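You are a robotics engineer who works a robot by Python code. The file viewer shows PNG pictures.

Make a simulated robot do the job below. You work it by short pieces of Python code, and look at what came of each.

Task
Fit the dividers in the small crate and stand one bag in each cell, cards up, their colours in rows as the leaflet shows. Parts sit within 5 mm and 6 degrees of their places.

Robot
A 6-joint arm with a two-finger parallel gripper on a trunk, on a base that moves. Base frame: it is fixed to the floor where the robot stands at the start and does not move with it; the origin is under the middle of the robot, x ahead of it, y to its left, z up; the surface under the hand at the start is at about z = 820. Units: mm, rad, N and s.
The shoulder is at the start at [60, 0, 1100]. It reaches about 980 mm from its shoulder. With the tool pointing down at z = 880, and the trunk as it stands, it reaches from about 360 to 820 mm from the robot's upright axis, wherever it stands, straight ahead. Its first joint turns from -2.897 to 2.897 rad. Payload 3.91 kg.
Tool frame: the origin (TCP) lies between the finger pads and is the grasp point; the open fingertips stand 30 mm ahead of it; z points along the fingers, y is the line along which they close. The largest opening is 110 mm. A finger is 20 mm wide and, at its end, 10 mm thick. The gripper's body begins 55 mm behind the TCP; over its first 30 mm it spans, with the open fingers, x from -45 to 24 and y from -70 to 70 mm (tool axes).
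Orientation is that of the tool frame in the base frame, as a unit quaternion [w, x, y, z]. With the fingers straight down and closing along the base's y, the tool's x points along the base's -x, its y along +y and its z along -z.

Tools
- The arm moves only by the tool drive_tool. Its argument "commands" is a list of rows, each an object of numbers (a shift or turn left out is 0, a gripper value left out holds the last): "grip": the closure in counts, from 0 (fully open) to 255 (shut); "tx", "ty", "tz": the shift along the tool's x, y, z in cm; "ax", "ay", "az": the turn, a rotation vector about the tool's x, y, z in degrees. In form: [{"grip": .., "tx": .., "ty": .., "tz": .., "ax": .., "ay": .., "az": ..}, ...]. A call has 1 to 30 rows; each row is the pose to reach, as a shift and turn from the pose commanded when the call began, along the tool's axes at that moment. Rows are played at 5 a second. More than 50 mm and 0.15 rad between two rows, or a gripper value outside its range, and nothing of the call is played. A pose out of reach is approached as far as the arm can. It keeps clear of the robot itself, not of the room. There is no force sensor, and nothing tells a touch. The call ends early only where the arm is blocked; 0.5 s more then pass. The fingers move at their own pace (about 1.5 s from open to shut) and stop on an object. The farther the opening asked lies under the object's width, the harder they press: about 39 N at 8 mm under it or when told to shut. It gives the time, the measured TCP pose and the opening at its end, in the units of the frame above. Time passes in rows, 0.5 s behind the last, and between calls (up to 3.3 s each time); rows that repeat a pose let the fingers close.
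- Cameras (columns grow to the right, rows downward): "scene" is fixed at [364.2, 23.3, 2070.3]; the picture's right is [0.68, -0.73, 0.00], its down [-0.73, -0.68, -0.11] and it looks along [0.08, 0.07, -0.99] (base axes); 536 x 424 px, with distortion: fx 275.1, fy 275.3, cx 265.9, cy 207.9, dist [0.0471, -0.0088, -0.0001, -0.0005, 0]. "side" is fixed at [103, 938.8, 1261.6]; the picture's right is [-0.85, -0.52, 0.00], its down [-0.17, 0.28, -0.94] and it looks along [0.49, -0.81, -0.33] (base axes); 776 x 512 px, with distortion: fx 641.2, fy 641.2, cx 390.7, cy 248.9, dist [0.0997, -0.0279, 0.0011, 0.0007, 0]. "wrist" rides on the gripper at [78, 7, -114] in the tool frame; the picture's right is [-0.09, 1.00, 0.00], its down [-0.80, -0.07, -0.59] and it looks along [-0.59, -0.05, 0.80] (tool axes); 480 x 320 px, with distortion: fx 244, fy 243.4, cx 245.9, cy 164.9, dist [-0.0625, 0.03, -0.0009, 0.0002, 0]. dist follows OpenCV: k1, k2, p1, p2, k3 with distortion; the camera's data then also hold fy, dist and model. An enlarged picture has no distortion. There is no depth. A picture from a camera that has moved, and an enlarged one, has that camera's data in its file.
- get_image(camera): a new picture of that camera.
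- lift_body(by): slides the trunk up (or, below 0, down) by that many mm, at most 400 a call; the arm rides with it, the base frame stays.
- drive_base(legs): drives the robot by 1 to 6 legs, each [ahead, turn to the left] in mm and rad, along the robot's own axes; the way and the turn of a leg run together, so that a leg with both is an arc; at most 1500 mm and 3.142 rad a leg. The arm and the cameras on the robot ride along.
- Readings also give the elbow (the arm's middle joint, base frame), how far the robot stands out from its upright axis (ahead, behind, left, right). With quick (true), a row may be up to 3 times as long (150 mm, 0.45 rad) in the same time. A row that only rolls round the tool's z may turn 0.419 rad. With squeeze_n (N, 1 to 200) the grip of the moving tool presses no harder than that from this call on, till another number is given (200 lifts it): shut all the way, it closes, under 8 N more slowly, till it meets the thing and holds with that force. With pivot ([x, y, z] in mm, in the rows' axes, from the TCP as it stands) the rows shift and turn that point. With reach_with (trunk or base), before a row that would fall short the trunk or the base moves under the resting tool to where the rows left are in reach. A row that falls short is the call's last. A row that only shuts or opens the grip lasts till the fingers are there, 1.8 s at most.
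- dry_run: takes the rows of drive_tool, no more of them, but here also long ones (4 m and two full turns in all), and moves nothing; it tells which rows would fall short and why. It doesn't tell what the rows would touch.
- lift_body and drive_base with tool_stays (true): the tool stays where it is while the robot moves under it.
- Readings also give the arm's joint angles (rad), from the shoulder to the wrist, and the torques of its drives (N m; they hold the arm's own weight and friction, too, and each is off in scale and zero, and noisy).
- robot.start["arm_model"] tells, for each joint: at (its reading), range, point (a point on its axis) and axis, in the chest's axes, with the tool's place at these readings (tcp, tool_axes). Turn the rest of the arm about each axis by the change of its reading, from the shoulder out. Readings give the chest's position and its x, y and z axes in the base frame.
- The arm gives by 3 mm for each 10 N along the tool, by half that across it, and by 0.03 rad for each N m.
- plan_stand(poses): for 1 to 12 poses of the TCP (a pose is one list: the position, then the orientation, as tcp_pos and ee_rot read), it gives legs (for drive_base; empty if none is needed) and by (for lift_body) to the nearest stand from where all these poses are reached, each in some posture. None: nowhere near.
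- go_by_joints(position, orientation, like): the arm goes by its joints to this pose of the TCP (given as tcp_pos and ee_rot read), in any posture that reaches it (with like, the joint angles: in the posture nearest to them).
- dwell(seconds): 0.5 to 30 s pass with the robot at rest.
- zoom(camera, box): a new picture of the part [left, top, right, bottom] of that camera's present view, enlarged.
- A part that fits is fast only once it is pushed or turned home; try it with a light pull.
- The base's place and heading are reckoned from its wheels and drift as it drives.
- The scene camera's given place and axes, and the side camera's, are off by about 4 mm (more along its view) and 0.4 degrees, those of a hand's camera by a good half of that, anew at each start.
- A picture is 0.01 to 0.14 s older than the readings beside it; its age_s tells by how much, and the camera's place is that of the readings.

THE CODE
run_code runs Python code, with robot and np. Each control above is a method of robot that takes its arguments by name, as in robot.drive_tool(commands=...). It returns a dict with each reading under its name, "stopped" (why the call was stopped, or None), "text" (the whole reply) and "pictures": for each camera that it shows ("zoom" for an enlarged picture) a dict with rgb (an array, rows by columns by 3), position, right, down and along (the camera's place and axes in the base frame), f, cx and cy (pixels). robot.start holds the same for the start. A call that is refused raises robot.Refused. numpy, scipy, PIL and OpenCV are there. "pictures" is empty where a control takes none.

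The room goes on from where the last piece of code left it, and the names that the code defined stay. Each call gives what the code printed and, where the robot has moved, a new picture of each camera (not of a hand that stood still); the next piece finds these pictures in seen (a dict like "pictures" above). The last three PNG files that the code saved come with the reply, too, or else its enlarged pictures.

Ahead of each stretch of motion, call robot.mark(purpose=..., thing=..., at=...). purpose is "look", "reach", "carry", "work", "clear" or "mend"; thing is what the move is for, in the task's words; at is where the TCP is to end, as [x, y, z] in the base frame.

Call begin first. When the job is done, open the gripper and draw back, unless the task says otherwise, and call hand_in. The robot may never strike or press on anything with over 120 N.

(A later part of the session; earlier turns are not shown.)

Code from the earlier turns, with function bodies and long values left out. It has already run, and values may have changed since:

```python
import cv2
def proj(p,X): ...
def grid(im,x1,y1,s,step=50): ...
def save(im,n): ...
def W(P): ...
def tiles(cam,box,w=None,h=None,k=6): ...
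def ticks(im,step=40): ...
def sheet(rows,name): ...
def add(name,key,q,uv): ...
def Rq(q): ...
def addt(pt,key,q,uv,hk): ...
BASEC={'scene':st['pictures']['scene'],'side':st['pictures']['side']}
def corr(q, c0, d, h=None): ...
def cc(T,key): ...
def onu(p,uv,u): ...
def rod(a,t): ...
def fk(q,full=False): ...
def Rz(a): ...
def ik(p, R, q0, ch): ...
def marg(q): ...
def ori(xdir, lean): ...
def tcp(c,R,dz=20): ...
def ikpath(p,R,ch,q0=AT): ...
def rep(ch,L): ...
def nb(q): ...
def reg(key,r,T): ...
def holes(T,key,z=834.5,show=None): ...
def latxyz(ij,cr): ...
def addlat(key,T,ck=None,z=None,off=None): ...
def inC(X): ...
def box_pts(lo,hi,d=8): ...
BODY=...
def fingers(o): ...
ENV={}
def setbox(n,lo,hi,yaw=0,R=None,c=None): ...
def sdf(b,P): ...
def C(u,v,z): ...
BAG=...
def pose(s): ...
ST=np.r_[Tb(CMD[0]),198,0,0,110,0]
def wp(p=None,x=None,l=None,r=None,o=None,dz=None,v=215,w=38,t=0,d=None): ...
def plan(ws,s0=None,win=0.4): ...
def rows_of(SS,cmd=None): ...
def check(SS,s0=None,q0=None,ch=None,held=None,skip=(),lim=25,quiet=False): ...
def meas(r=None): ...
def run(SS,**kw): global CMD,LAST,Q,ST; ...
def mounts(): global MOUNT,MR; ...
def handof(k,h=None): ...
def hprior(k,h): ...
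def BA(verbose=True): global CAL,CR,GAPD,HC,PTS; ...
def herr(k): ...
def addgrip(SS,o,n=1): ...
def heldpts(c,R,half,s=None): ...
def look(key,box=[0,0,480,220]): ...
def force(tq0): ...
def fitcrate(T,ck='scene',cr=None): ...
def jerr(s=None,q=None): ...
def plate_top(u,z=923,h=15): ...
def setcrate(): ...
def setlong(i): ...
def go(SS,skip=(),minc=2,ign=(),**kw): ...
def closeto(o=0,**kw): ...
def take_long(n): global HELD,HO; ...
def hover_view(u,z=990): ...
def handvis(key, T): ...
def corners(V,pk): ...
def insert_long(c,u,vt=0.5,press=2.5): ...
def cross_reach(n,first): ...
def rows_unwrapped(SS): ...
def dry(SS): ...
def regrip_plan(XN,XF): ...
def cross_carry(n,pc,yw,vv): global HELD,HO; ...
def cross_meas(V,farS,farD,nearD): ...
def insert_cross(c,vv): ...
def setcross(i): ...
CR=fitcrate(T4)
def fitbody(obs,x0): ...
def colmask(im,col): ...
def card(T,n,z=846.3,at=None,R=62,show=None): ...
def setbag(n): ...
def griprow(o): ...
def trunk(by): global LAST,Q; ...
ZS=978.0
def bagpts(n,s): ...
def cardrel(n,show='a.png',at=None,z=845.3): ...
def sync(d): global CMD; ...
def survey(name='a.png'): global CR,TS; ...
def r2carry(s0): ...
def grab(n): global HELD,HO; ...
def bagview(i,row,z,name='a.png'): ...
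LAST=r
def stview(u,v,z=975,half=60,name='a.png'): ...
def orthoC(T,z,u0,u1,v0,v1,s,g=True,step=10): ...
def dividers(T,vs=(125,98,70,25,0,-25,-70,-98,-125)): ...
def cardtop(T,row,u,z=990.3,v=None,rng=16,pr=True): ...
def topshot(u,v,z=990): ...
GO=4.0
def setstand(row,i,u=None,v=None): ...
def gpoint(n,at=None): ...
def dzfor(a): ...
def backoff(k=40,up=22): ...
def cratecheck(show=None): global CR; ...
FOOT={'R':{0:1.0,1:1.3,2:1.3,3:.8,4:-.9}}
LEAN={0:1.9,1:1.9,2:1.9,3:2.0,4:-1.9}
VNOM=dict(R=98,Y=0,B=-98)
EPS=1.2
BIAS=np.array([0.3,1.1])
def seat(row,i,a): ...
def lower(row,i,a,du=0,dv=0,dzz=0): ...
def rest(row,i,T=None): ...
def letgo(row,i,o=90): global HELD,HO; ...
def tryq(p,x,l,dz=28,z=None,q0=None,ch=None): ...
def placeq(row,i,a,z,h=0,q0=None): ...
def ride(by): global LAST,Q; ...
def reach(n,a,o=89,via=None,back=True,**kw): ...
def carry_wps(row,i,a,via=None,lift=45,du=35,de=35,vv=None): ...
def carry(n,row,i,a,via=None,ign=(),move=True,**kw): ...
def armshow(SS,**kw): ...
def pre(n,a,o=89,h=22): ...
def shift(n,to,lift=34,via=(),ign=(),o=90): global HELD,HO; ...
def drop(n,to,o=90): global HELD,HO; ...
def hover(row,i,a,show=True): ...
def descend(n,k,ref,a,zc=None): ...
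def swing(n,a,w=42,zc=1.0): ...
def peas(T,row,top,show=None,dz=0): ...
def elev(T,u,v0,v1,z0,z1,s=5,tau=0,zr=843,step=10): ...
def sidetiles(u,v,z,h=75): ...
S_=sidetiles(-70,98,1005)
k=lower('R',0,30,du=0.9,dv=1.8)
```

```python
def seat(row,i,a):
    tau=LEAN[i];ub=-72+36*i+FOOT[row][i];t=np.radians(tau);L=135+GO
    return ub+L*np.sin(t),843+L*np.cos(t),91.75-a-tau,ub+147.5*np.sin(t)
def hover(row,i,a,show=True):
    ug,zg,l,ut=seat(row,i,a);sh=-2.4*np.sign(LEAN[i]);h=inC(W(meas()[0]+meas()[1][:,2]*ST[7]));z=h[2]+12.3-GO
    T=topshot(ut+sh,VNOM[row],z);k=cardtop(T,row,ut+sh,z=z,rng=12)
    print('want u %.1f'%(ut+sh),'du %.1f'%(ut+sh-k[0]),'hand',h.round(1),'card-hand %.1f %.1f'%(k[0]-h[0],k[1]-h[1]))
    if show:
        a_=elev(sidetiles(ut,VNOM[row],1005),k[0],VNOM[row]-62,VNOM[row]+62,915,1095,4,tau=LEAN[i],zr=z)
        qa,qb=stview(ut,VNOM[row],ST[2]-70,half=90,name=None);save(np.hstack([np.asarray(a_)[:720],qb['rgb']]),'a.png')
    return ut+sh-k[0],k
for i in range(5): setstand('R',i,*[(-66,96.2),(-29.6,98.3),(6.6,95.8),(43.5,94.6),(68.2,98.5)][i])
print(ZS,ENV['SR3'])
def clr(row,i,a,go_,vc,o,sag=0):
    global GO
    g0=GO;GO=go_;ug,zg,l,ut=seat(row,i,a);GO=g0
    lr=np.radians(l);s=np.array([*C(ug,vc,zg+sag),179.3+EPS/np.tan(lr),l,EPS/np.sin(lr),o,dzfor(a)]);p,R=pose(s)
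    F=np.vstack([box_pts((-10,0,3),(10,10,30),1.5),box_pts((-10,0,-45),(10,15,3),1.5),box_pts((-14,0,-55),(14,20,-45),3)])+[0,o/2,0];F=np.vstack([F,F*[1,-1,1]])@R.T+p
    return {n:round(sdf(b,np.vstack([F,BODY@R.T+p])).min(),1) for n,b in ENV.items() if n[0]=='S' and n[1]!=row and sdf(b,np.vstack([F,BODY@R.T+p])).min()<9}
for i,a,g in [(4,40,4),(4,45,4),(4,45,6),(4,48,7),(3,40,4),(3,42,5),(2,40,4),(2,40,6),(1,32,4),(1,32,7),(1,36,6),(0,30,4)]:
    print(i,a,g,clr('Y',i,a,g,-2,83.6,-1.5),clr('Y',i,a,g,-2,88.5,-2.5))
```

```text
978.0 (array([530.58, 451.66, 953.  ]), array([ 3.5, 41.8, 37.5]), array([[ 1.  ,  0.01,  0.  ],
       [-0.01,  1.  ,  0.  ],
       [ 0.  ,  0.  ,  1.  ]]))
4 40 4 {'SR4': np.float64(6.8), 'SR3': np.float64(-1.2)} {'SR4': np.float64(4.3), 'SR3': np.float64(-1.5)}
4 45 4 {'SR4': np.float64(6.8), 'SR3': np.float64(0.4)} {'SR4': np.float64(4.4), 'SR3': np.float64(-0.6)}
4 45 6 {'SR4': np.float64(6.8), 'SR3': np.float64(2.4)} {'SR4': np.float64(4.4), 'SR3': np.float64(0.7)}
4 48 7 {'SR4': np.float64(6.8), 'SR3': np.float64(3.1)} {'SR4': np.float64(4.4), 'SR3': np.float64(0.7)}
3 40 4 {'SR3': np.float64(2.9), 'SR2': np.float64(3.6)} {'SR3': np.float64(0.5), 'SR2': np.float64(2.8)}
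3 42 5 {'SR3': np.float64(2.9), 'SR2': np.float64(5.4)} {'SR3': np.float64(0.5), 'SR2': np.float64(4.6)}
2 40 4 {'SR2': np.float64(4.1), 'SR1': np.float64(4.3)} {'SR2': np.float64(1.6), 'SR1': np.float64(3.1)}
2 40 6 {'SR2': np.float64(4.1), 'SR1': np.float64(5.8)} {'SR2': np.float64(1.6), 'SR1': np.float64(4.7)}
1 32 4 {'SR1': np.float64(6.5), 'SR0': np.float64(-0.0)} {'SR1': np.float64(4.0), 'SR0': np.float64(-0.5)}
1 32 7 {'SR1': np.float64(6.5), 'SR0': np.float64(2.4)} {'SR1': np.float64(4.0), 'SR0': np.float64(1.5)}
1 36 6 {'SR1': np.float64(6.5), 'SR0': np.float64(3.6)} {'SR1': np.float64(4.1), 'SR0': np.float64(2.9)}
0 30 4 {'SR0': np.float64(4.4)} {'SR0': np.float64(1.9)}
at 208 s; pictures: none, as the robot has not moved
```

```python
GO=6.0
via=[wp(p=C(-25,-215,1020),l=8,r=0,w=70,v=260)]
SS=plan([backoff()]+via+pre('Y1',45,o=92));qs,b,e=check(SS)
assert min(v[0] for k_,v in b.items() if k_[1]!='SR0')>8
k,ref=reach('Y1',45,o=92,via=via)
```

```text
rows 17 ik err 0.0 joint margin 0.26 max dq/row 0.41 min|q6| 0.72 min q4 1.75 end q [ 0.35  0.68  1.75 -0.07  1.49 -0.07]
  near: fing-SR0 2@0, fing-Y1c 12@16, fing-B2 18@16, fing-Y2 19@16, fing-B1 23@16, fing-board 25@16
every row is in reach
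rows 17 ik err 0.0 joint margin 0.26 max dq/row 0.41 min|q6| 0.72 min q4 1.75 end q [ 0.35  0.68  1.75 -0.07  1.49 -0.07]
  near: fing-SR0 2@0, fing-Y1c 12@16, fing-B2 18@16, fing-Y2 19@16, fing-B1 23@16, fing-board 25@16
Traceback (most recent call last):
  File "code115", line 5, in <module>
    k,ref=reach('Y1',45,o=92,via=via)
          ~~~~~^^^^^^^^^^^^^^^^^^^^^^
  File "code90", line 15, in reach
    r=go(SS,quick=True,**kw);return cardrel(n)
  File "code31", line 13, in go
    assert e<0.5 and not bad and min(marg(x) for x in qs)>0.03,bad
           ^^^^^^^^^^^^^^^^^^^^^^^^^^^^^^^^^^^^^^^^^^^^^^^^^^^
AssertionError: [('fing', 'SR0')]
at 208 s; pictures: scene, wrist, side
```

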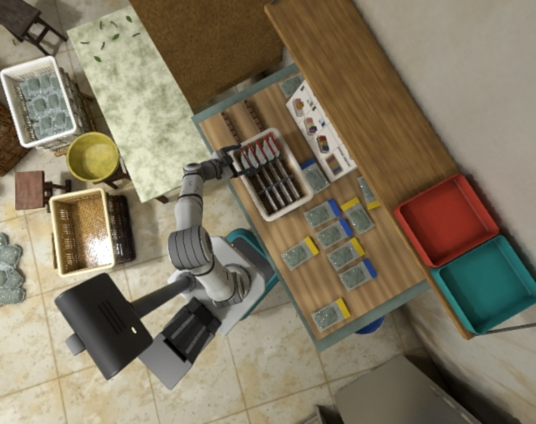

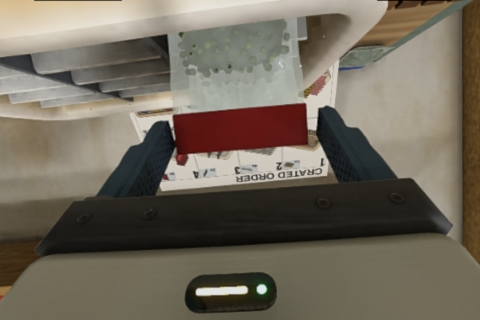

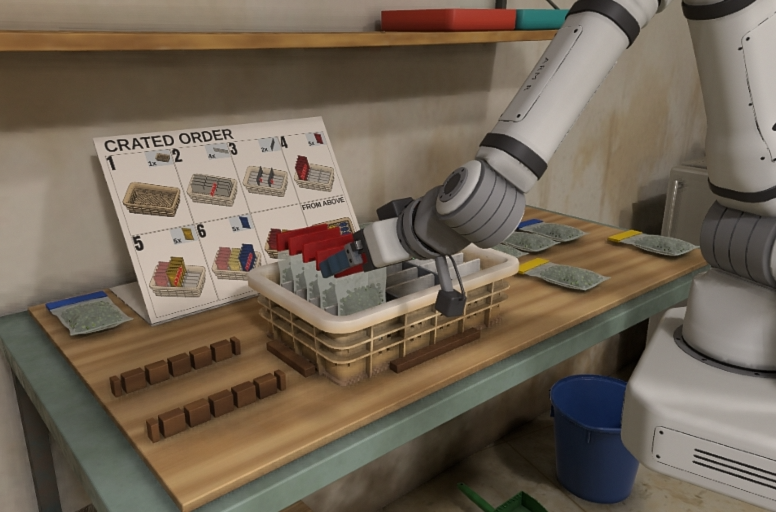

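```python
def reach(n,a,o=89,via=None,back=True,**kw):
    SS=plan(([backoff()] if back else [])+(via if via is not None else [wp(p=C(-10,-215,1020),l=15,r=0,w=60,v=280)])+pre(n,a,o))
    assert dry(SS)
    qs,b,e=check(SS[2:],s0=SS[1],quiet=True);bad={k_:v for k_,v in b.items() if v[0]<7};assert not bad,bad
    robot.mark(purpose='reach',thing=dict(R='red',Y='yellow',B='blue')[n[0]]+' bag',at=W(pose(SS[-1])[0]-[0,0,22]).tolist())
    r=go(SS,quick=True,minc=-0.5,**kw);return cardrel(n)
k,ref=reach('Y1',45,o=92,via=via)
```

```text
every row is in reach
rows 17 ik err 0.0 joint margin 0.26 max dq/row 0.41 min|q6| 0.72 min q4 1.75 end q [ 0.35  0.68  1.75 -0.07  1.49 -0.07]
  near: fing-SR0 2@0, fing-Y1c 12@16, fing-B2 18@16, fing-Y2 19@16, fing-B1 23@16, fing-board 25@16
t 212.0 stopped None open 92.8 tcp [518.6   5.8 883.2] err [-0.7 -2.2 -1.9] [ 0.11  0.19 -0.26] q [ 0.35  0.69  1.75 -0.07  1.49 -0.07] trunk 185.0
Y1 {'c': array([489.2,   6.2]), 'a': np.float64(3.5), 'h': np.float64(25.3), 'w': np.float64(83.4), 'fill': np.float64(1.0)} hand ref [498.3   5.1 863.7] cmd [499.3   6.7 865. ] card-hand [-9.1  1.1] hand yaw 3.7
at 212 s; pictures: scene, wrist, side, a.png
```

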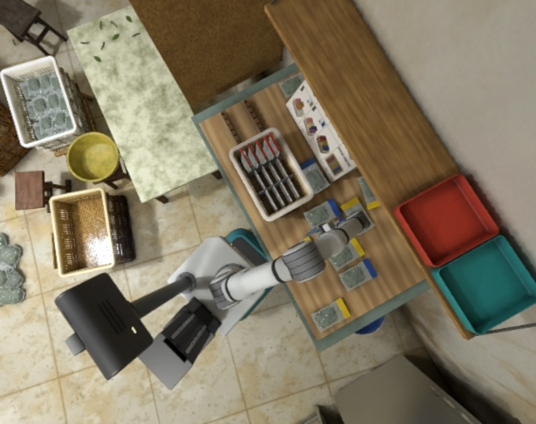

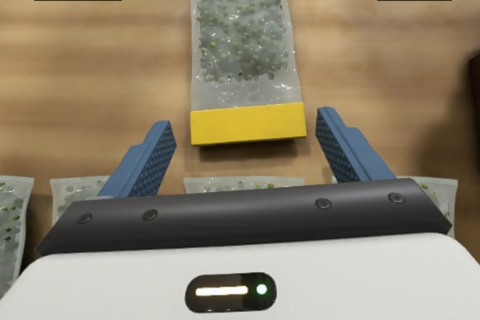

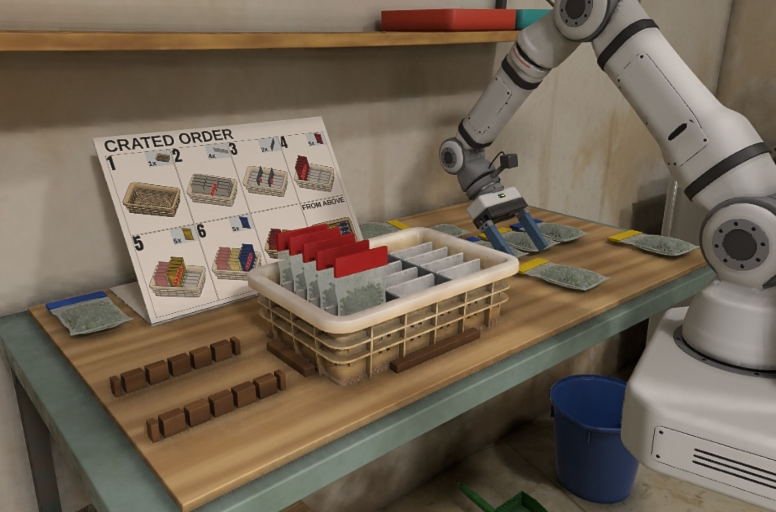

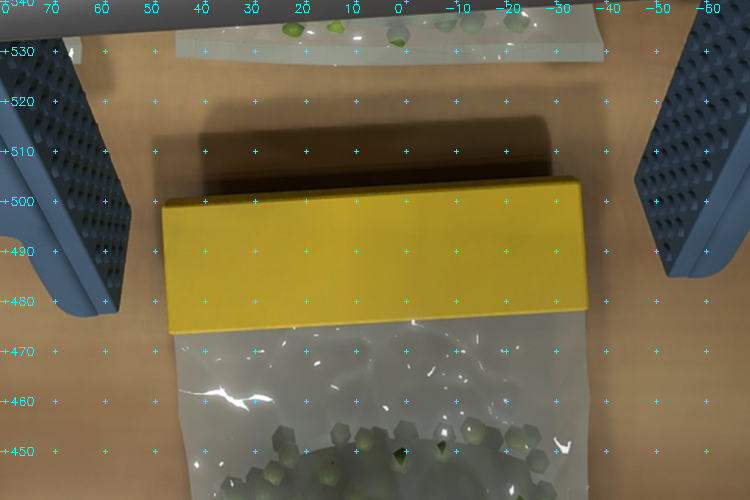

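```python
LEAN[4]=-2.3;FOOT['Y'][4]=0.2;FOOT['B'][4]=0.2
DV=0
def carry_wps(row,i,a,via=None,lift=45,du=35,de=35,vv=None):
    ug,zg,l,ut=seat(row,i,a);y2=np.degrees(CR[3]);sh=-2.4*np.sign(LEAN[i]);lr=np.radians(l)
    x=180+y2+EPS/np.tan(lr);ro=EPS/np.sin(lr);vg=VNOM[row]-1.4+BIAS[1]+0.5+DV;ug+=BIAS[0]
    w=[wp(d=[0,0,lift],v=140)]+(via or [])
    vv=vv or (-190 if row!='B' else -250)
    w+=[wp(p=C(min(ug+sh+du,max(ug+sh,45)),vv,zg+106),x=x,r=ro,l=l-de,v=235,w=41),wp(p=C(ug+sh,vg,zg+112),l=l,v=235,w=41),wp(p=C(ug+sh,vg,zg+92),v=110)]
    return w
n='Y1';a=45;DV=-0.8
descend(n,k,ref,a,zc=1.2);grab(n)
carry(n,'Y',4,a,de=28)
du,k=hover('Y',4,a)
```

```text
rows 4 ik err 0.0 joint margin 0.52 max dq/row 0.02 min|q6| 1.45 min q4 1.75 end q [ 0.35  0.71  1.77 -0.07  1.45 -0.06]
  near: fing-Y1c 3@3, fing-board 4@3, fing-B2 5@3, fing-Y2 7@3, fing-B1 11@3, body-Y2 14@3, body-B1 14@3, body-B2 14@3, fing-table 15@3
t 213.3 stopped None open 92.8 tcp [516.5   7.9 862.5] err [ 0.3 -0.8 -1.8] [ 0.13  0.09 -0.27] q [ 0.35  0.72  1.76 -0.07  1.45 -0.06] trunk 185.0
t 214.3 stopped None open 82.8 tcp [517.    8.  862.3] err [ 0.8 -0.8 -2. ] [ 0.08  0.03 -0.11] q [ 0.35  0.72  1.76 -0.07  1.44 -0.06] trunk 185.0
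every row is in reach
rows 17 ik err 0.0 joint margin 0.52 max dq/row 0.31 min|q6| 0.69 min q4 1.76 end q [-0.56  0.11  2.02 -1.1   0.71  1.67]
  near: held-board 3@0, fing-board 8@0, fing-B2 8@0, held-rimR 9@9, held-X0 12@16, fing-Y2 13@0, fing-B1 13@0, held-SR4 13@16, held-X1 14@16, held-table 14@0, held-rimF 17@16, held-SR3 18@16, body-Y2 18@0, body-B1 18@0, body-B2 18@0, fing-table 19@0, held-D3 22@16, arm-shelf 37@5
t 218.2 stopped None open 82.8 tcp [ 529.2  355.1 1094.5] err [-4.5 -0.9 -0. ] [-0.1   0.25 -0.12] q [-0.57  0.1   2.03 -1.09  0.71  1.66] trunk 185.0
Y card top u 64.3 v -11.4 yaw -0.4 seen 66
want u 68.7 du 4.3 hand [  64.7   -1.7 1075.8] card-hand -0.3 -9.8
at 218 s; pictures: scene, wrist, side, a.png
```

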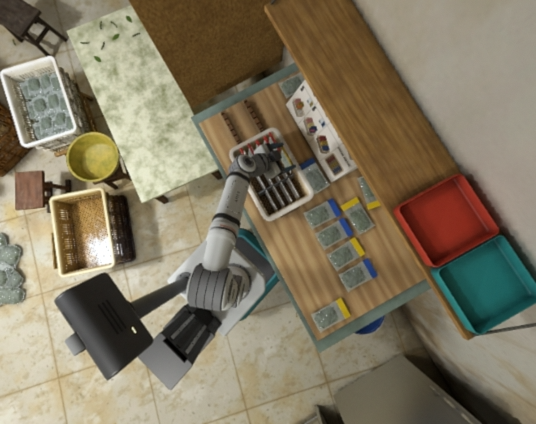

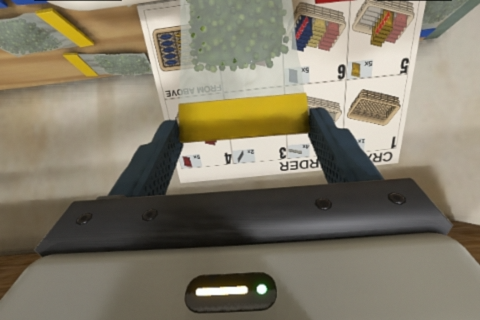

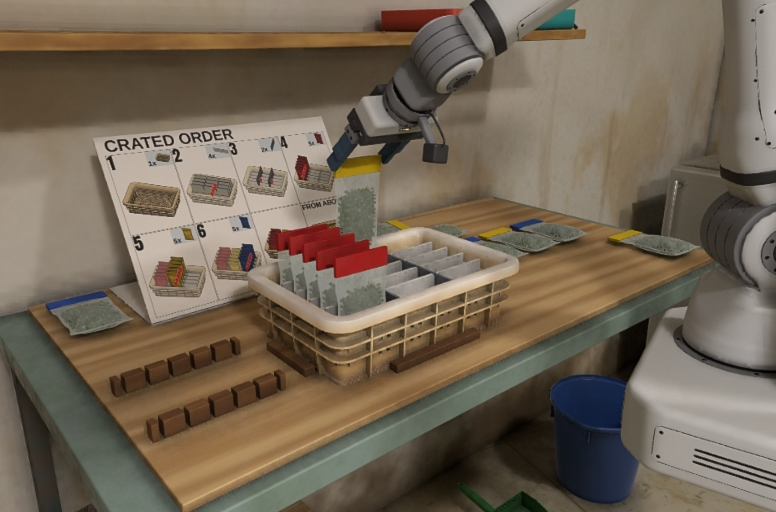

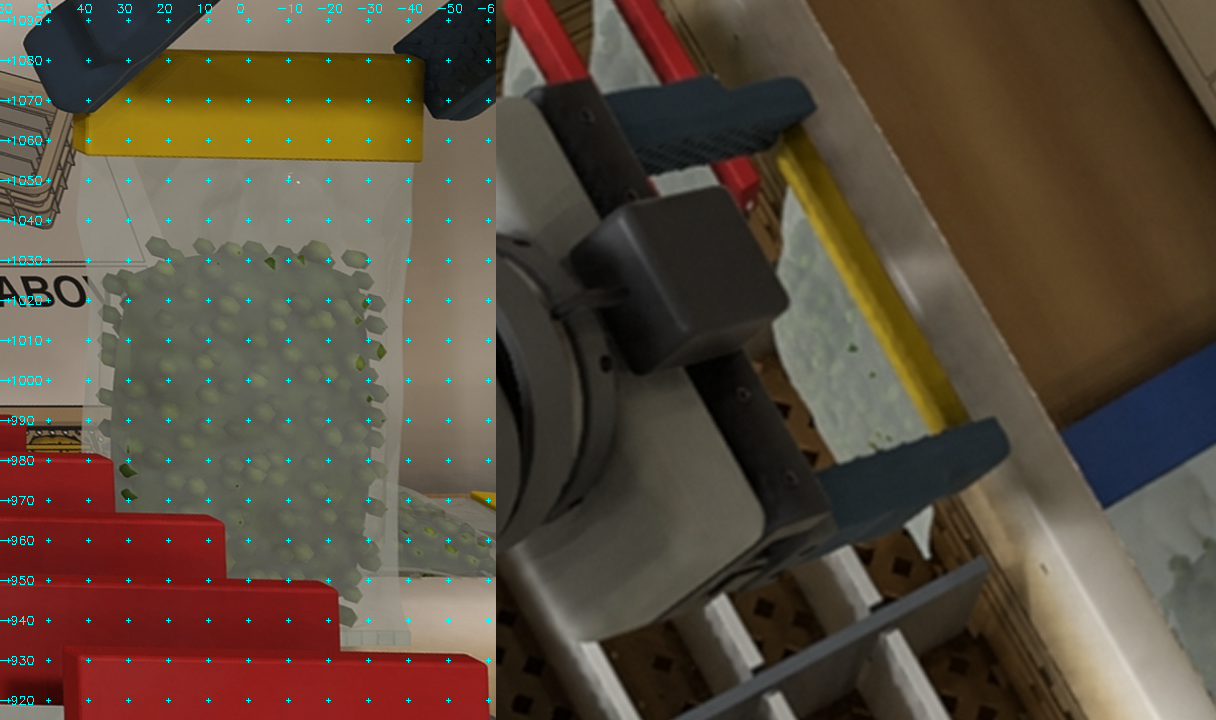

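```python
print(jerr(),LAST['text'])
r=robot.get_image(camera='wrist');print(r['text'])
```

```text
[-5.4 -5.9  3.2  8.1  8.2 -4.2] time: 218.2
tcp_pos: [613.0, 174.2, 1094.5]
ee_rot: [0.409, 0.153, 0.898, -0.059]
opening: 82.8
joint angles: [-0.567, 0.103, 0.0, 2.026, -1.089, 0.714, 1.662]
joint torques: [0.68, -13.65, -0.46, -9.09, -0.56, 0.02, 0.03]
elbow: [184.7, 44.6, 1390.2]
joints allow a turn about the tool's z of: [1.222, -4.538]
trunk travel left (down, up): [-425.0, 185.0]
robot x, y, heading: [58.5, -0.3, -0.001]
stands out: [599.0, 260.0, 273.0, 263.0]
chest position: [59.5, -0.4, 999.4]
chest axes: [[1.0, -0.0003, 0.0], [0.0003, 1.0, 0.0001], [0.0, -0.0001, 1.0]]
taken
at 218 s; pictures: none, as the robot has not moved
```

```python
def colmask(im,col):
    h=cv2.cvtColor(im,cv2.COLOR_RGB2HSV);H_,S_,V_=h[...,0].astype(int),h[...,1],h[...,2]
    if col=='R': return ((H_<6)|(H_>172))&(S_>140)&(V_>45)
    if col=='Y': return (H_>=20)&(H_<=31)&(S_>180)&(V_>45)
    return (H_>100)&(H_<122)&(S_>125)&(V_>35)
k=lower('Y',4,45,du=1.0,dv=DV)
print(peas(topshot(66,0),'Y',(k[0],-2)))
stview(66,10)
```

```text
rows 9 ik err 0.0 joint margin 0.42 max dq/row 0.08 min|q6| 0.63 min q4 2.03 end q [-0.56  0.24  2.15 -1.41  0.63  2.06]
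  near: fing-SR3 3@8, held-D3 3@8, held-X0 3@8, held-X1 4@1, held-rimF 5@3, fing-SR4 6@6, held-board 10@8, held-SR4 13@0, held-SR3 16@8, held-table 21@8, fing-SR2 24@8
t 220.3 stopped None open 82.8 tcp [ 530.9  353.3 1002.8] err [-1.4 -2.3  0.6] [-0.07 -0.27 -0.03] q [-0.56  0.24  2.15 -1.41  0.63  2.06] trunk 185.0
force [6.5 0.8 4.8] want top u 66.3
Y card top u 66.2 v -7.0 yaw -0.7 seen 78
{'peas': [[68.0, -3.1, -37.8, -31.0], [68.0, -2.9, -37.0, -18.3]], 'lean': np.float64(-2.0), 'mid_u': np.float64(68.8), 'foot_u': np.float64(71.4), 'roll': np.float64(1.1), 'mid_v': np.float64(-3.5)}
at 220 s; pictures: scene, wrist, side, a.png
```

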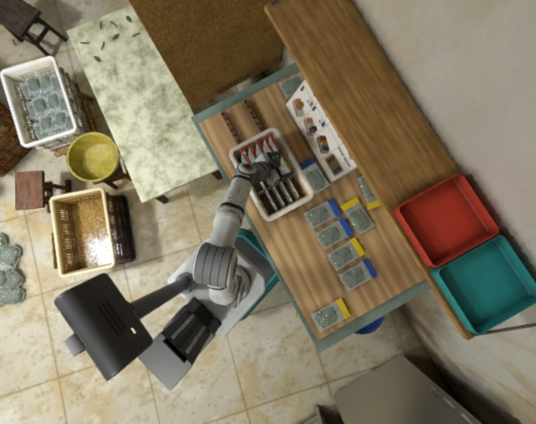

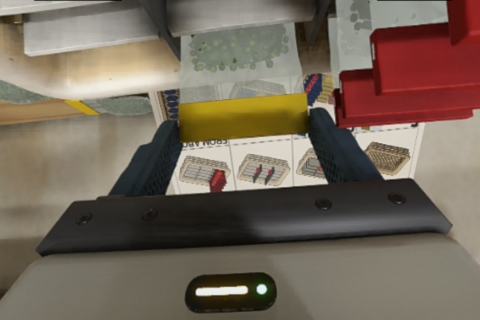

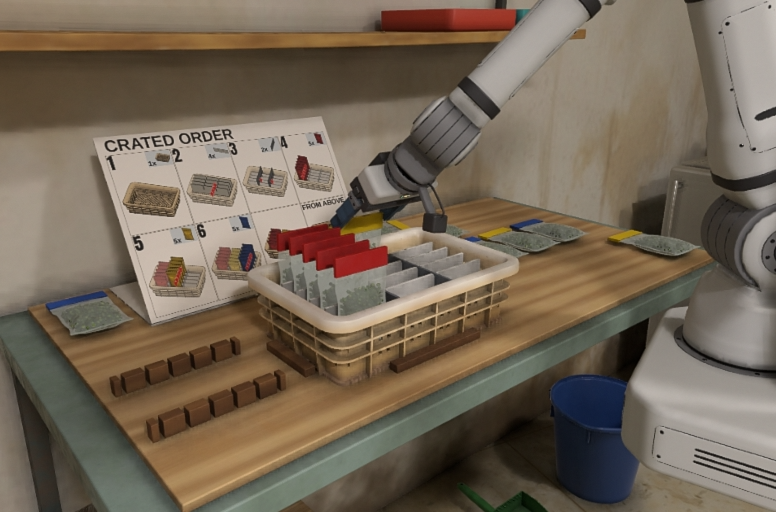

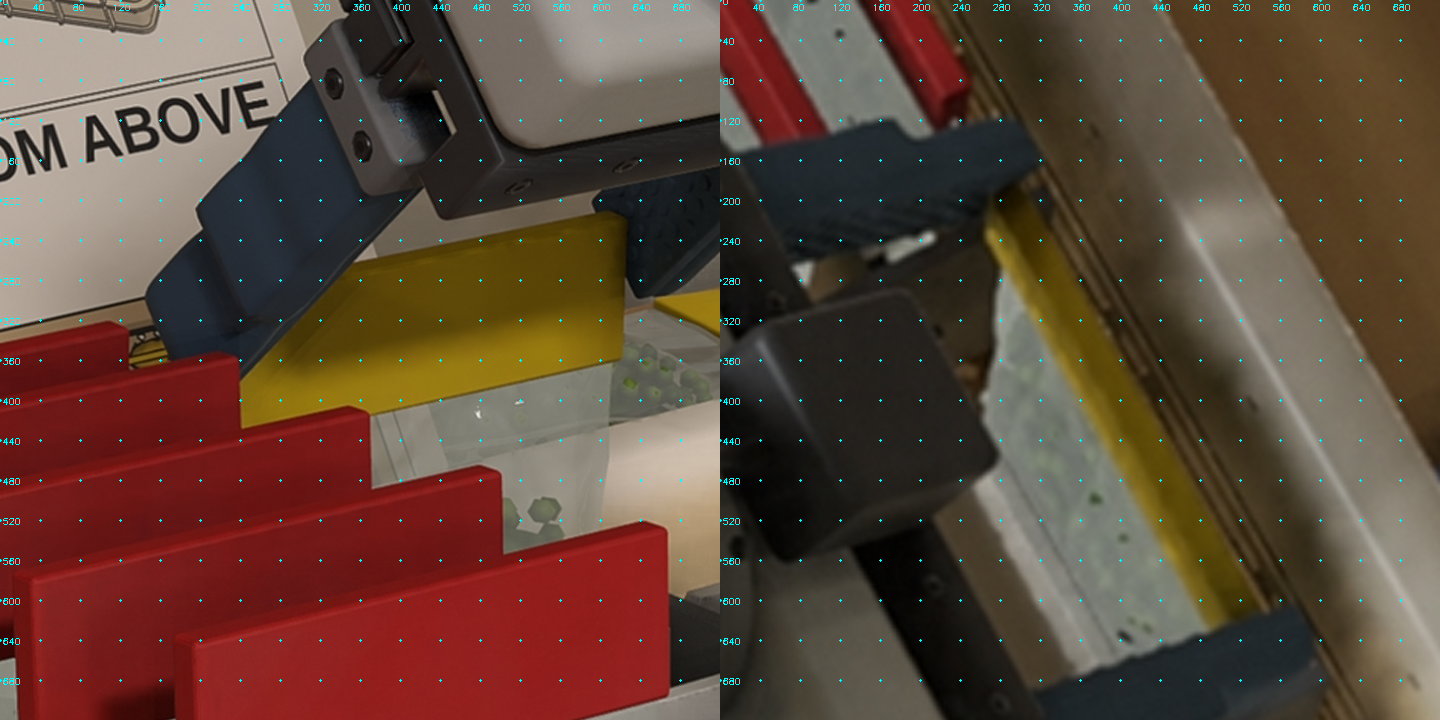

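```python
robot.mark(purpose='clear',thing='yellow bag',at=W(pose(ST)[0]).tolist())
kk=letgo('Y',4,89);del BAG['Y1']
for i in (3,4): rest('R',i)
stview(66,10)
```

```text
t 220.9 stopped None open 88.6 tcp [ 531.4  354.1 1000. ] err [-0.9 -1.4 -2.2] [ 0.01  0.26 -0.08] q [-0.56  0.24  2.15 -1.41  0.62  2.06] trunk 185.0
Y 4 top -6.8 -4.3 yaw -0.3 seen 83 | lean -1.9 mid -4.3 -2.8 foot -1.8 pea [-30.7, -19.5]
R 3 top +4.5 -3.8 yaw -0.1 seen 71 | lean -2.2 mid +7.2 -2.3 foot +10.0 pea [-42.8, -21.9]
R 4 top -7.8 +0.3 yaw 0.6 seen 84 | lean -2.4 mid -4.6 +1.8 foot -1.5 pea [-40.0, -26.2]
at 221 s; pictures: scene, wrist, side, a.png
```

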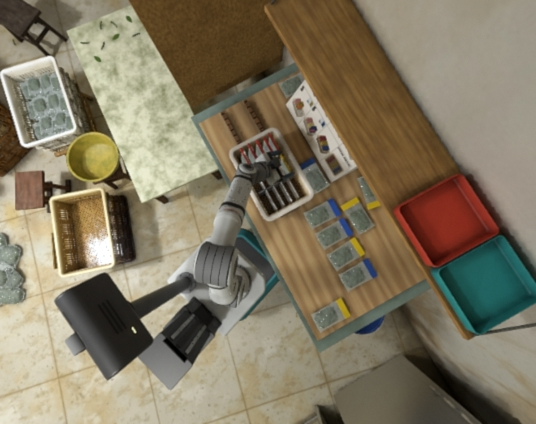

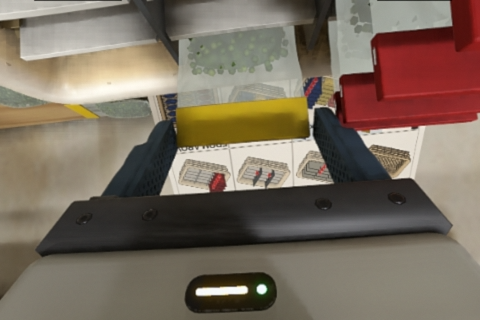

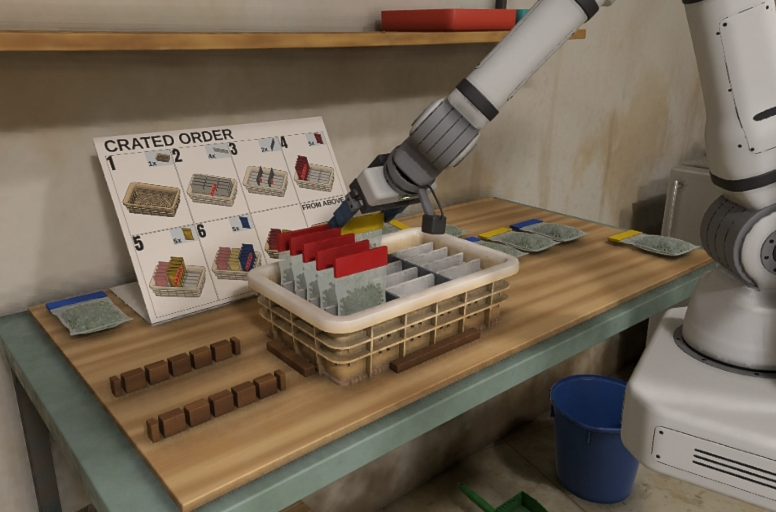

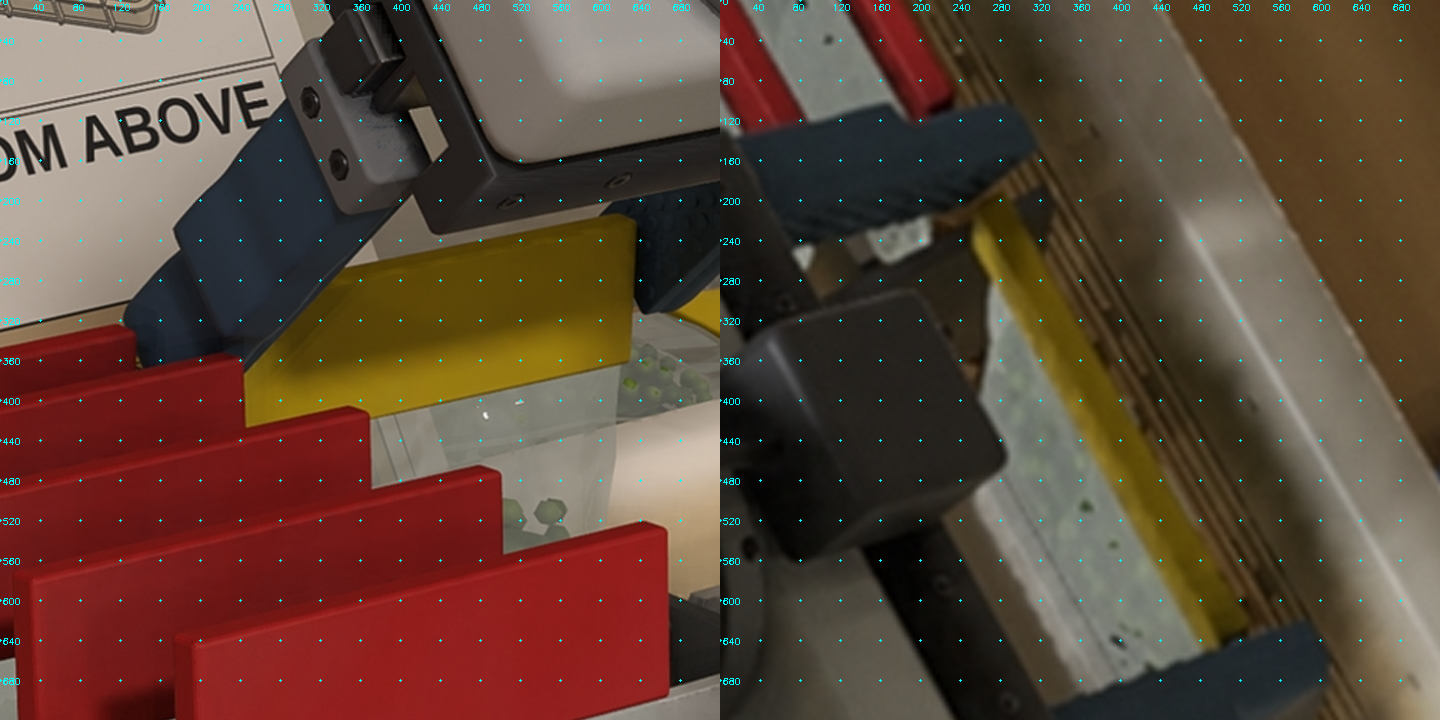

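```python
setstand('R',3,40.5,94.4);setstand('R',4,64.2,98.3)
def backoff(k=40,up=22,dv=None):
    R=pose(ST)[1];return wp(d=-R[:,2]*k+[0,BV,up],v=150)
BV=-1.0
GO=5.0
via=[wp(p=C(10,-215,1025),l=12,r=0,w=70,v=280)]
k,ref=reach('Y3',42,o=92,via=via)
for r_,i in (('R',3),('R',4),('Y',4)): rest(r_,i)
```

```text
every row is in reach
rows 19 ik err 0.0 joint margin 0.36 max dq/row 0.47 min|q6| 0.61 min q4 1.48 end q [ 0.87  0.8   1.48 -0.34  1.53 -0.39]
  near: fing-SY4 -1@0, fing-SR3 3@0, fing-SR4 3@0, fing-Y3c 12@18, fing-SR2 25@0, fing-board 25@18
Traceback (most recent call last):
  File "code121", line 7, in <module>
    k,ref=reach('Y3',42,o=92,via=via)
          ~~~~~^^^^^^^^^^^^^^^^^^^^^^
  File "code116", line 6, in reach
    r=go(SS,quick=True,minc=-0.5,**kw);return cardrel(n)
  File "code31", line 13, in go
    assert e<0.5 and not bad and min(marg(x) for x in qs)>0.03,bad
           ^^^^^^^^^^^^^^^^^^^^^^^^^^^^^^^^^^^^^^^^^^^^^^^^^^^
AssertionError: [('fing', 'SY4')]
at 221 s; pictures: scene, wrist, side
```

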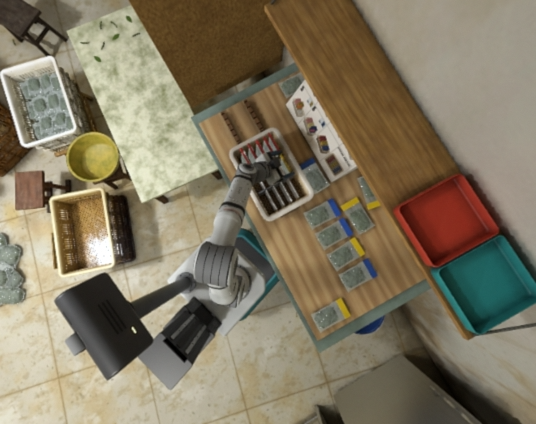

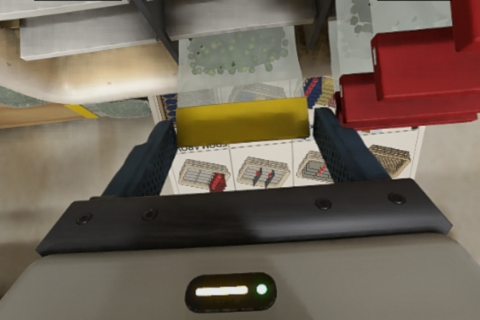

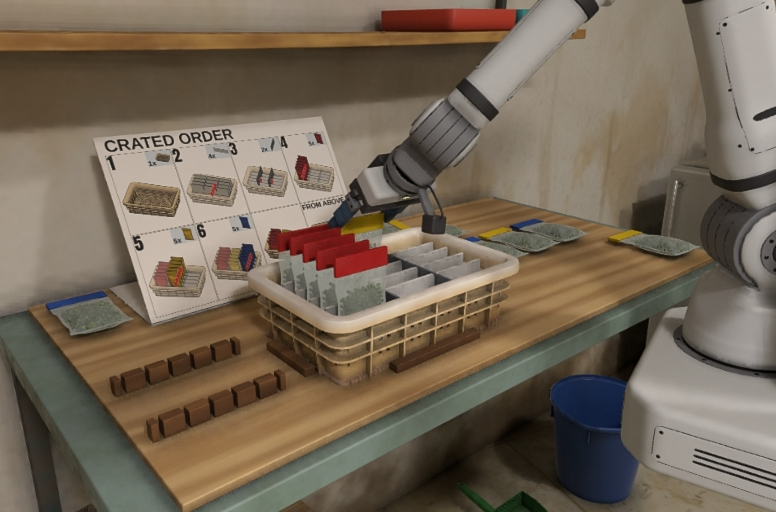

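```python
def reach(n,a,o=89,via=None,back=True,**kw):
    SS=plan(([backoff()] if back else [])+(via if via is not None else [wp(p=C(-10,-215,1020),l=15,r=0,w=60,v=280)])+pre(n,a,o))
    assert dry(SS)
    qs,b,e=check(SS[2:],s0=SS[1],quiet=True);bad={k_:v for k_,v in b.items() if v[0]<7};assert not bad,bad
    robot.mark(purpose='reach',thing=dict(R='red',Y='yellow',B='blue')[n[0]]+' bag',at=W(pose(SS[-1])[0]-[0,0,22]).tolist())
    r=go(SS,quick=True,minc=-2.5,**kw);return cardrel(n)
via=[wp(p=C(10,-215,1025),l=12,r=0,w=60,v=260)]
k,ref=reach('Y3',42,o=92,via=via)
for r_,i in (('R',3),('R',4),('Y',4)): rest(r_,i)
print(dividers(cratecheck()).round(1))
```

```text
every row is in reach
rows 19 ik err 0.0 joint margin 0.36 max dq/row 0.44 min|q6| 0.61 min q4 1.48 end q [ 0.87  0.8   1.48 -0.34  1.53 -0.39]
  near: fing-SY4 -1@0, fing-SR3 3@0, fing-SR4 3@0, fing-Y3c 12@18, fing-board 25@18, fing-SR2 25@0
t 225.3 stopped None open 90.9 tcp [ 501.6 -287.1  883.8] err [ 0.4 -1.1 -2. ] [0.   0.13 0.23] q [ 0.87  0.81  1.48 -0.34  1.52 -0.39] trunk 185.0
Y3 {'c': array([ 474.4, -285.4]), 'a': np.float64(-2.0), 'h': np.float64(26.2), 'w': np.float64(83.7), 'fill': np.float64(1.01)} hand ref [ 482.8 -286.3  863.6] cmd [ 482.5 -285.3  865. ] card-hand [-8.4  0.9] hand yaw -1.9
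R 3 top +5.0 -3.7 yaw -0.1 seen 85 | lean 2.5 mid +1.7 -2.2 foot -1.5 pea [-40.2, -24.5]
R 4 top -7.6 +0.3 yaw 0.7 seen 85 | lean -2.3 mid -4.7 +1.8 foot -1.7 pea [-37.9, -24.6]
Y 4 top -7.9 -2.8 yaw -0.3 seen 86 | lean -2.0 mid -5.3 -1.3 foot -2.7 pea [-23.5, -12.4]
farR du 0.25 dv -0.25 (0.97); nearR du 0.00 dv 5.00 (0.22); nearL du -0.25 dv -5.00 (0.52); farL du 0.25 dv -0.25 (0.92)
[[-53.2 -53.8 -53.5 -53.  -53.  -53.1 -53.1 -53.1 -53. ]
 [-17.1 -15.8 -15.8 -16.9 -16.9 -16.9 -17.  -17.  -17. ]
 [ 18.9  16.9  20.4  19.1  19.1  19.1  19.1  19.   19.1]
 [ 52.9  55.6  56.2  52.8  52.2  52.4  52.9  52.8  52.8]]
at 225 s; pictures: scene, wrist, side, a.png
```

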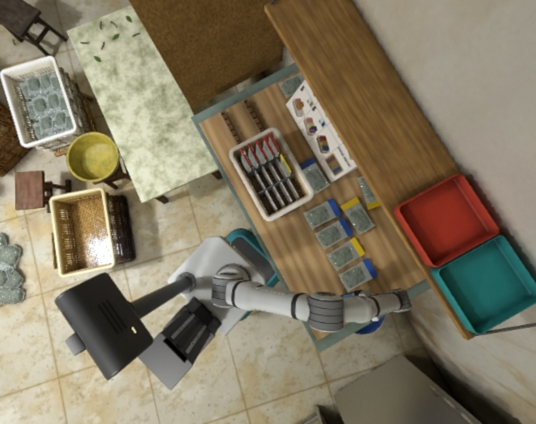

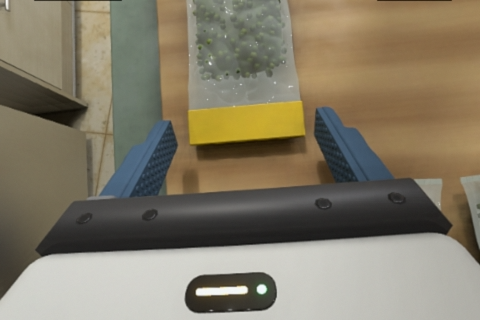

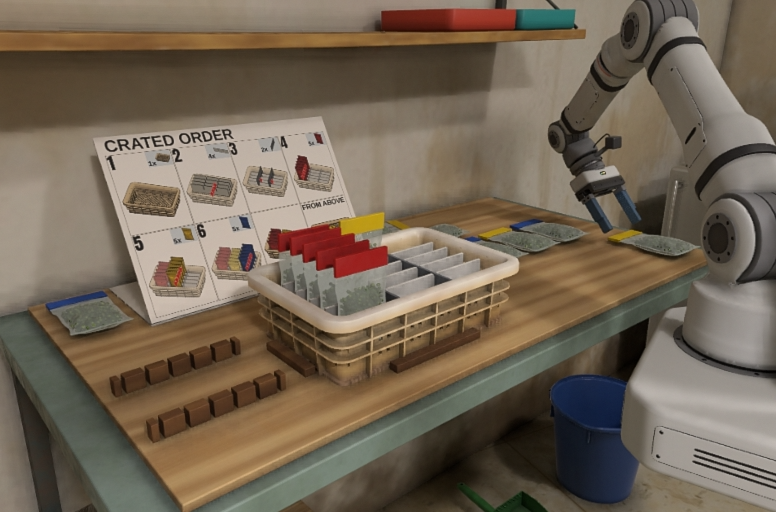

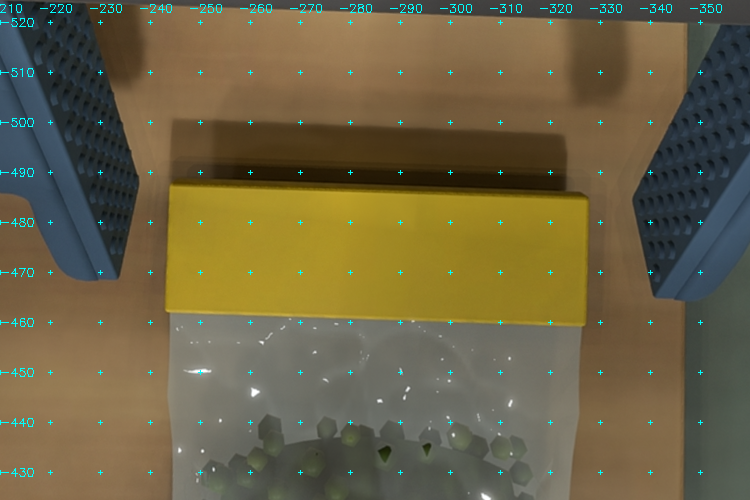

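```python
setstand('R',3,41,94.3);setstand('Y',4,64.1,-2.8)
FOOT['Y'][3]=0.4
n='Y3';a=42;DV=-0.5
descend(n,k,ref,a,zc=1.2);grab(n)
carry(n,'Y',3,a,de=30)
du,k=hover('Y',3,a)
```

```text
rows 4 ik err 0.0 joint margin 0.49 max dq/row 0.01 min|q6| 1.49 min q4 1.48 end q [ 0.87  0.83  1.49 -0.34  1.49 -0.38]
  near: fing-Y3c 4@2, fing-board 4@3, fing-table 15@3, fing-B3 18@3, body-B3 19@3
t 226.5 stopped None open 90.9 tcp [ 497.7 -287.2  863.2] err [-0.5 -1.3 -1.8] [-0.02  0.02  0.11] q [ 0.88  0.83  1.5  -0.34  1.48 -0.38] trunk 185.0
t 227.4 stopped None open 83.3 tcp [ 497.5 -287.6  863. ] err [-0.7 -1.8 -2. ] [ 0.02 -0.01  0.24] q [ 0.88  0.83  1.49 -0.35  1.48 -0.38] trunk 185.0
every row is in reach
rows 20 ik err 0.0 joint margin 0.48 max dq/row 0.31 min|q6| 0.73 min q4 1.49 end q [-0.61  0.07  2.06 -1.06  0.74  1.67]
  near: held-board 3@0, held-SR3 7@19, fing-board 7@0, held-SY4 10@19, held-X0 13@19, held-X1 13@19, held-table 14@0, held-SR4 17@19, held-SR2 17@19, held-D2 18@19, fing-table 18@0, held-D3 19@19, fing-B3 21@0, body-B3 22@0
t 231.8 stopped None open 83.3 tcp [ 503.1  355.4 1095.5] err [-1.3 -1.3  1.8] [ 0.21  0.24 -0.17] q [-0.61  0.06  2.07 -1.05  0.74  1.67] trunk 185.0
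Y card top u 45.7 v -29.2 yaw -3.8 seen 58
want u 39.1 du -6.6 hand [  37.8   -1.6 1076.6] card-hand 7.9 -27.5
at 232 s; pictures: scene, wrist, side, a.png
```

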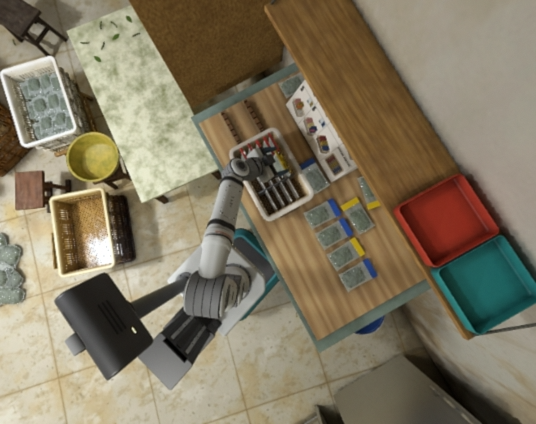

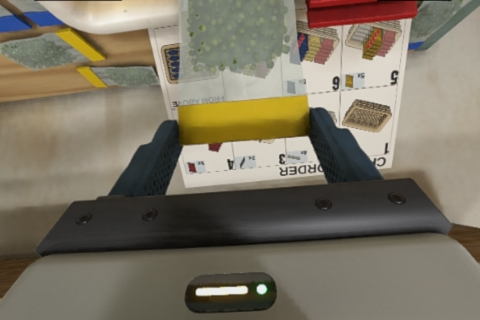

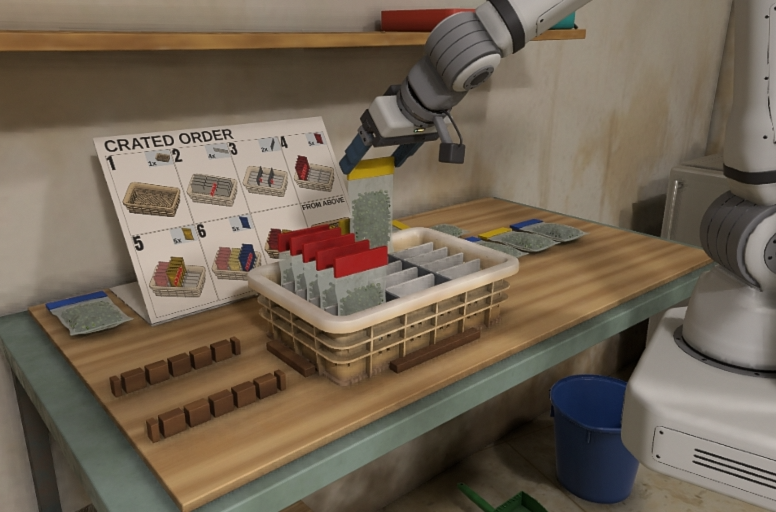

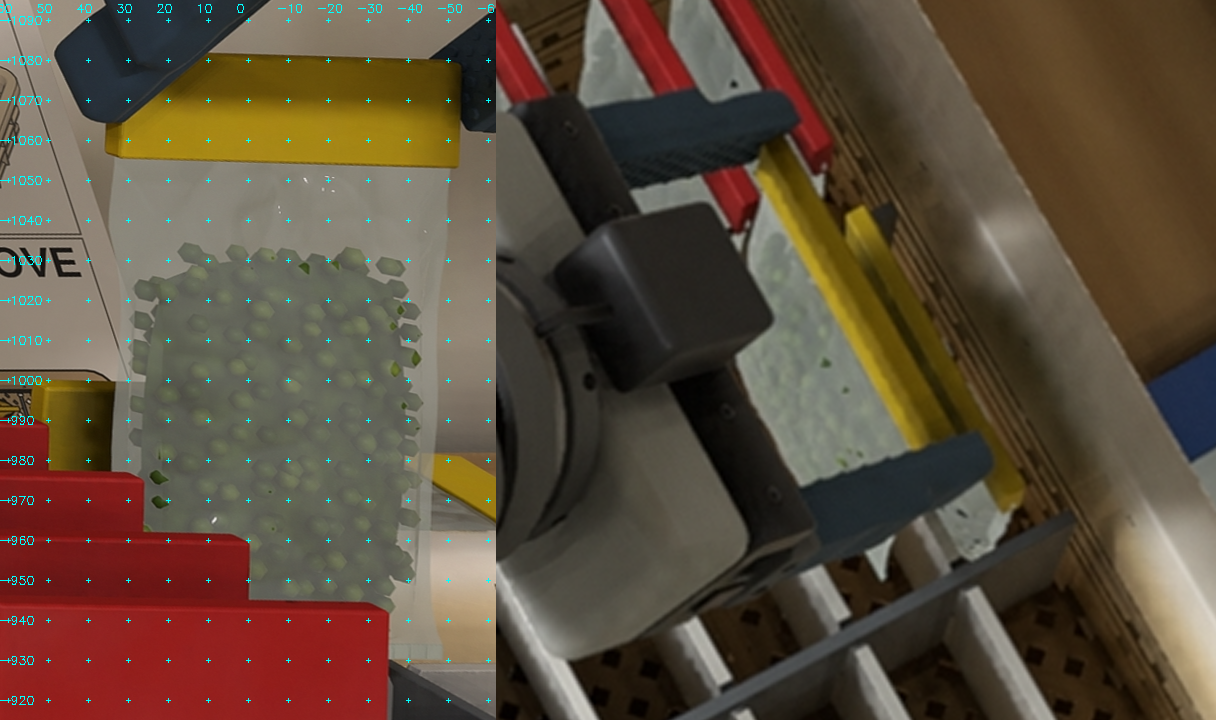

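```python
def hover(row,i,a,show=True):
    ug,zg,l,ut=seat(row,i,a);sh=-2.4*np.sign(LEAN[i]);h=inC(W(meas()[0]+meas()[1][:,2]*ST[7]));z=h[2]+12.3-GO
    print('want u %.1f'%(ug+sh),'hand',h.round(1))
    if show:
        a_=elev(sidetiles(ut,VNOM[row],1005),h[0]-0.2,VNOM[row]-62,VNOM[row]+62,915,1095,4,tau=LEAN[i],zr=h[2])
        qa,qb=stview(ut,VNOM[row],ST[2]-70,half=90,name=None);save(np.hstack([np.asarray(a_)[:720],qb['rgb']]),'a.png')
    return ug+sh-h[0]
def handC(): return inC(W(meas()[0]+meas()[1][:,2]*ST[7])).round(1)
k=lower('Y',3,42,du=0.3,dv=DV)
print(handC(),peas(topshot(40,0),'Y',(k[0],handC()[1])))
print(dividers(cratecheck()).round(1)[3])
for r_,i in (('R',3),('R',4),('Y',4)): rest(r_,i)
stview(45,10)
```

```text
rows 9 ik err 0.0 joint margin 0.38 max dq/row 0.07 min|q6| 0.64 min q4 2.07 end q [-0.61  0.21  2.18 -1.35  0.64  2.05]
  near: held-D3 -2@8, fing-SR3 2@6, held-X1 3@1, held-D2 4@2, held-X0 5@7, held-SY4 6@7, fing-SR2 7@8, held-SR3 7@0, held-board 10@8, fing-SY4 10@7, fing-SR4 12@8, held-SR4 15@7, held-SR2 17@0, held-table 21@8
t 234.0 stopped None open 83.3 tcp [ 506.   354.9 1001.9] err [-1.1 -1.2  0.5] [-0.02 -0.31 -0.06] q [-0.61  0.2   2.19 -1.36  0.65  2.05] trunk 185.0
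force [ 9.1  2.5 -1.4] want top u 41.5
Y card top u 41.0 v -5.8 yaw -1.5 seen 78
[ 40.9  -2.1 983.2] {'peas': [[39.4, -1.2, -37.8, -32.8], [39.5, -1.0, -37.0, -20.4]], 'lean': np.float64(1.8), 'mid_u': np.float64(38.7), 'foot_u': np.float64(36.4), 'roll': np.float64(-1.1), 'mid_v': np.float64(-0.6)}
farR du 0.25 dv -0.25 (0.97); nearR du 0.00 dv 5.00 (0.23); nearL du -0.25 dv -5.00 (0.52); farL du 0.25 dv -0.25 (0.93)
[51.6 51.6 51.6 53.8 55.6 55.9 54.2 54.1 54.2]
R 3 top +6.8 -3.8 yaw -0.1 seen 84 | lean 3.1 mid +2.9 -2.3 foot -1.1 pea [-44.0, -28.7]
R 4 top -5.9 +0.3 yaw 0.6 seen 84 | lean -1.8 mid -3.6 +1.8 foot -1.3 pea [-39.7, -24.4]
Y 4 top -6.0 -2.9 yaw -0.1 seen 85 | lean -5.2 mid +0.6 -1.4 foot +7.3 pea [-34.7, -22.3]
at 234 s; pictures: scene, wrist, side, a.png
```

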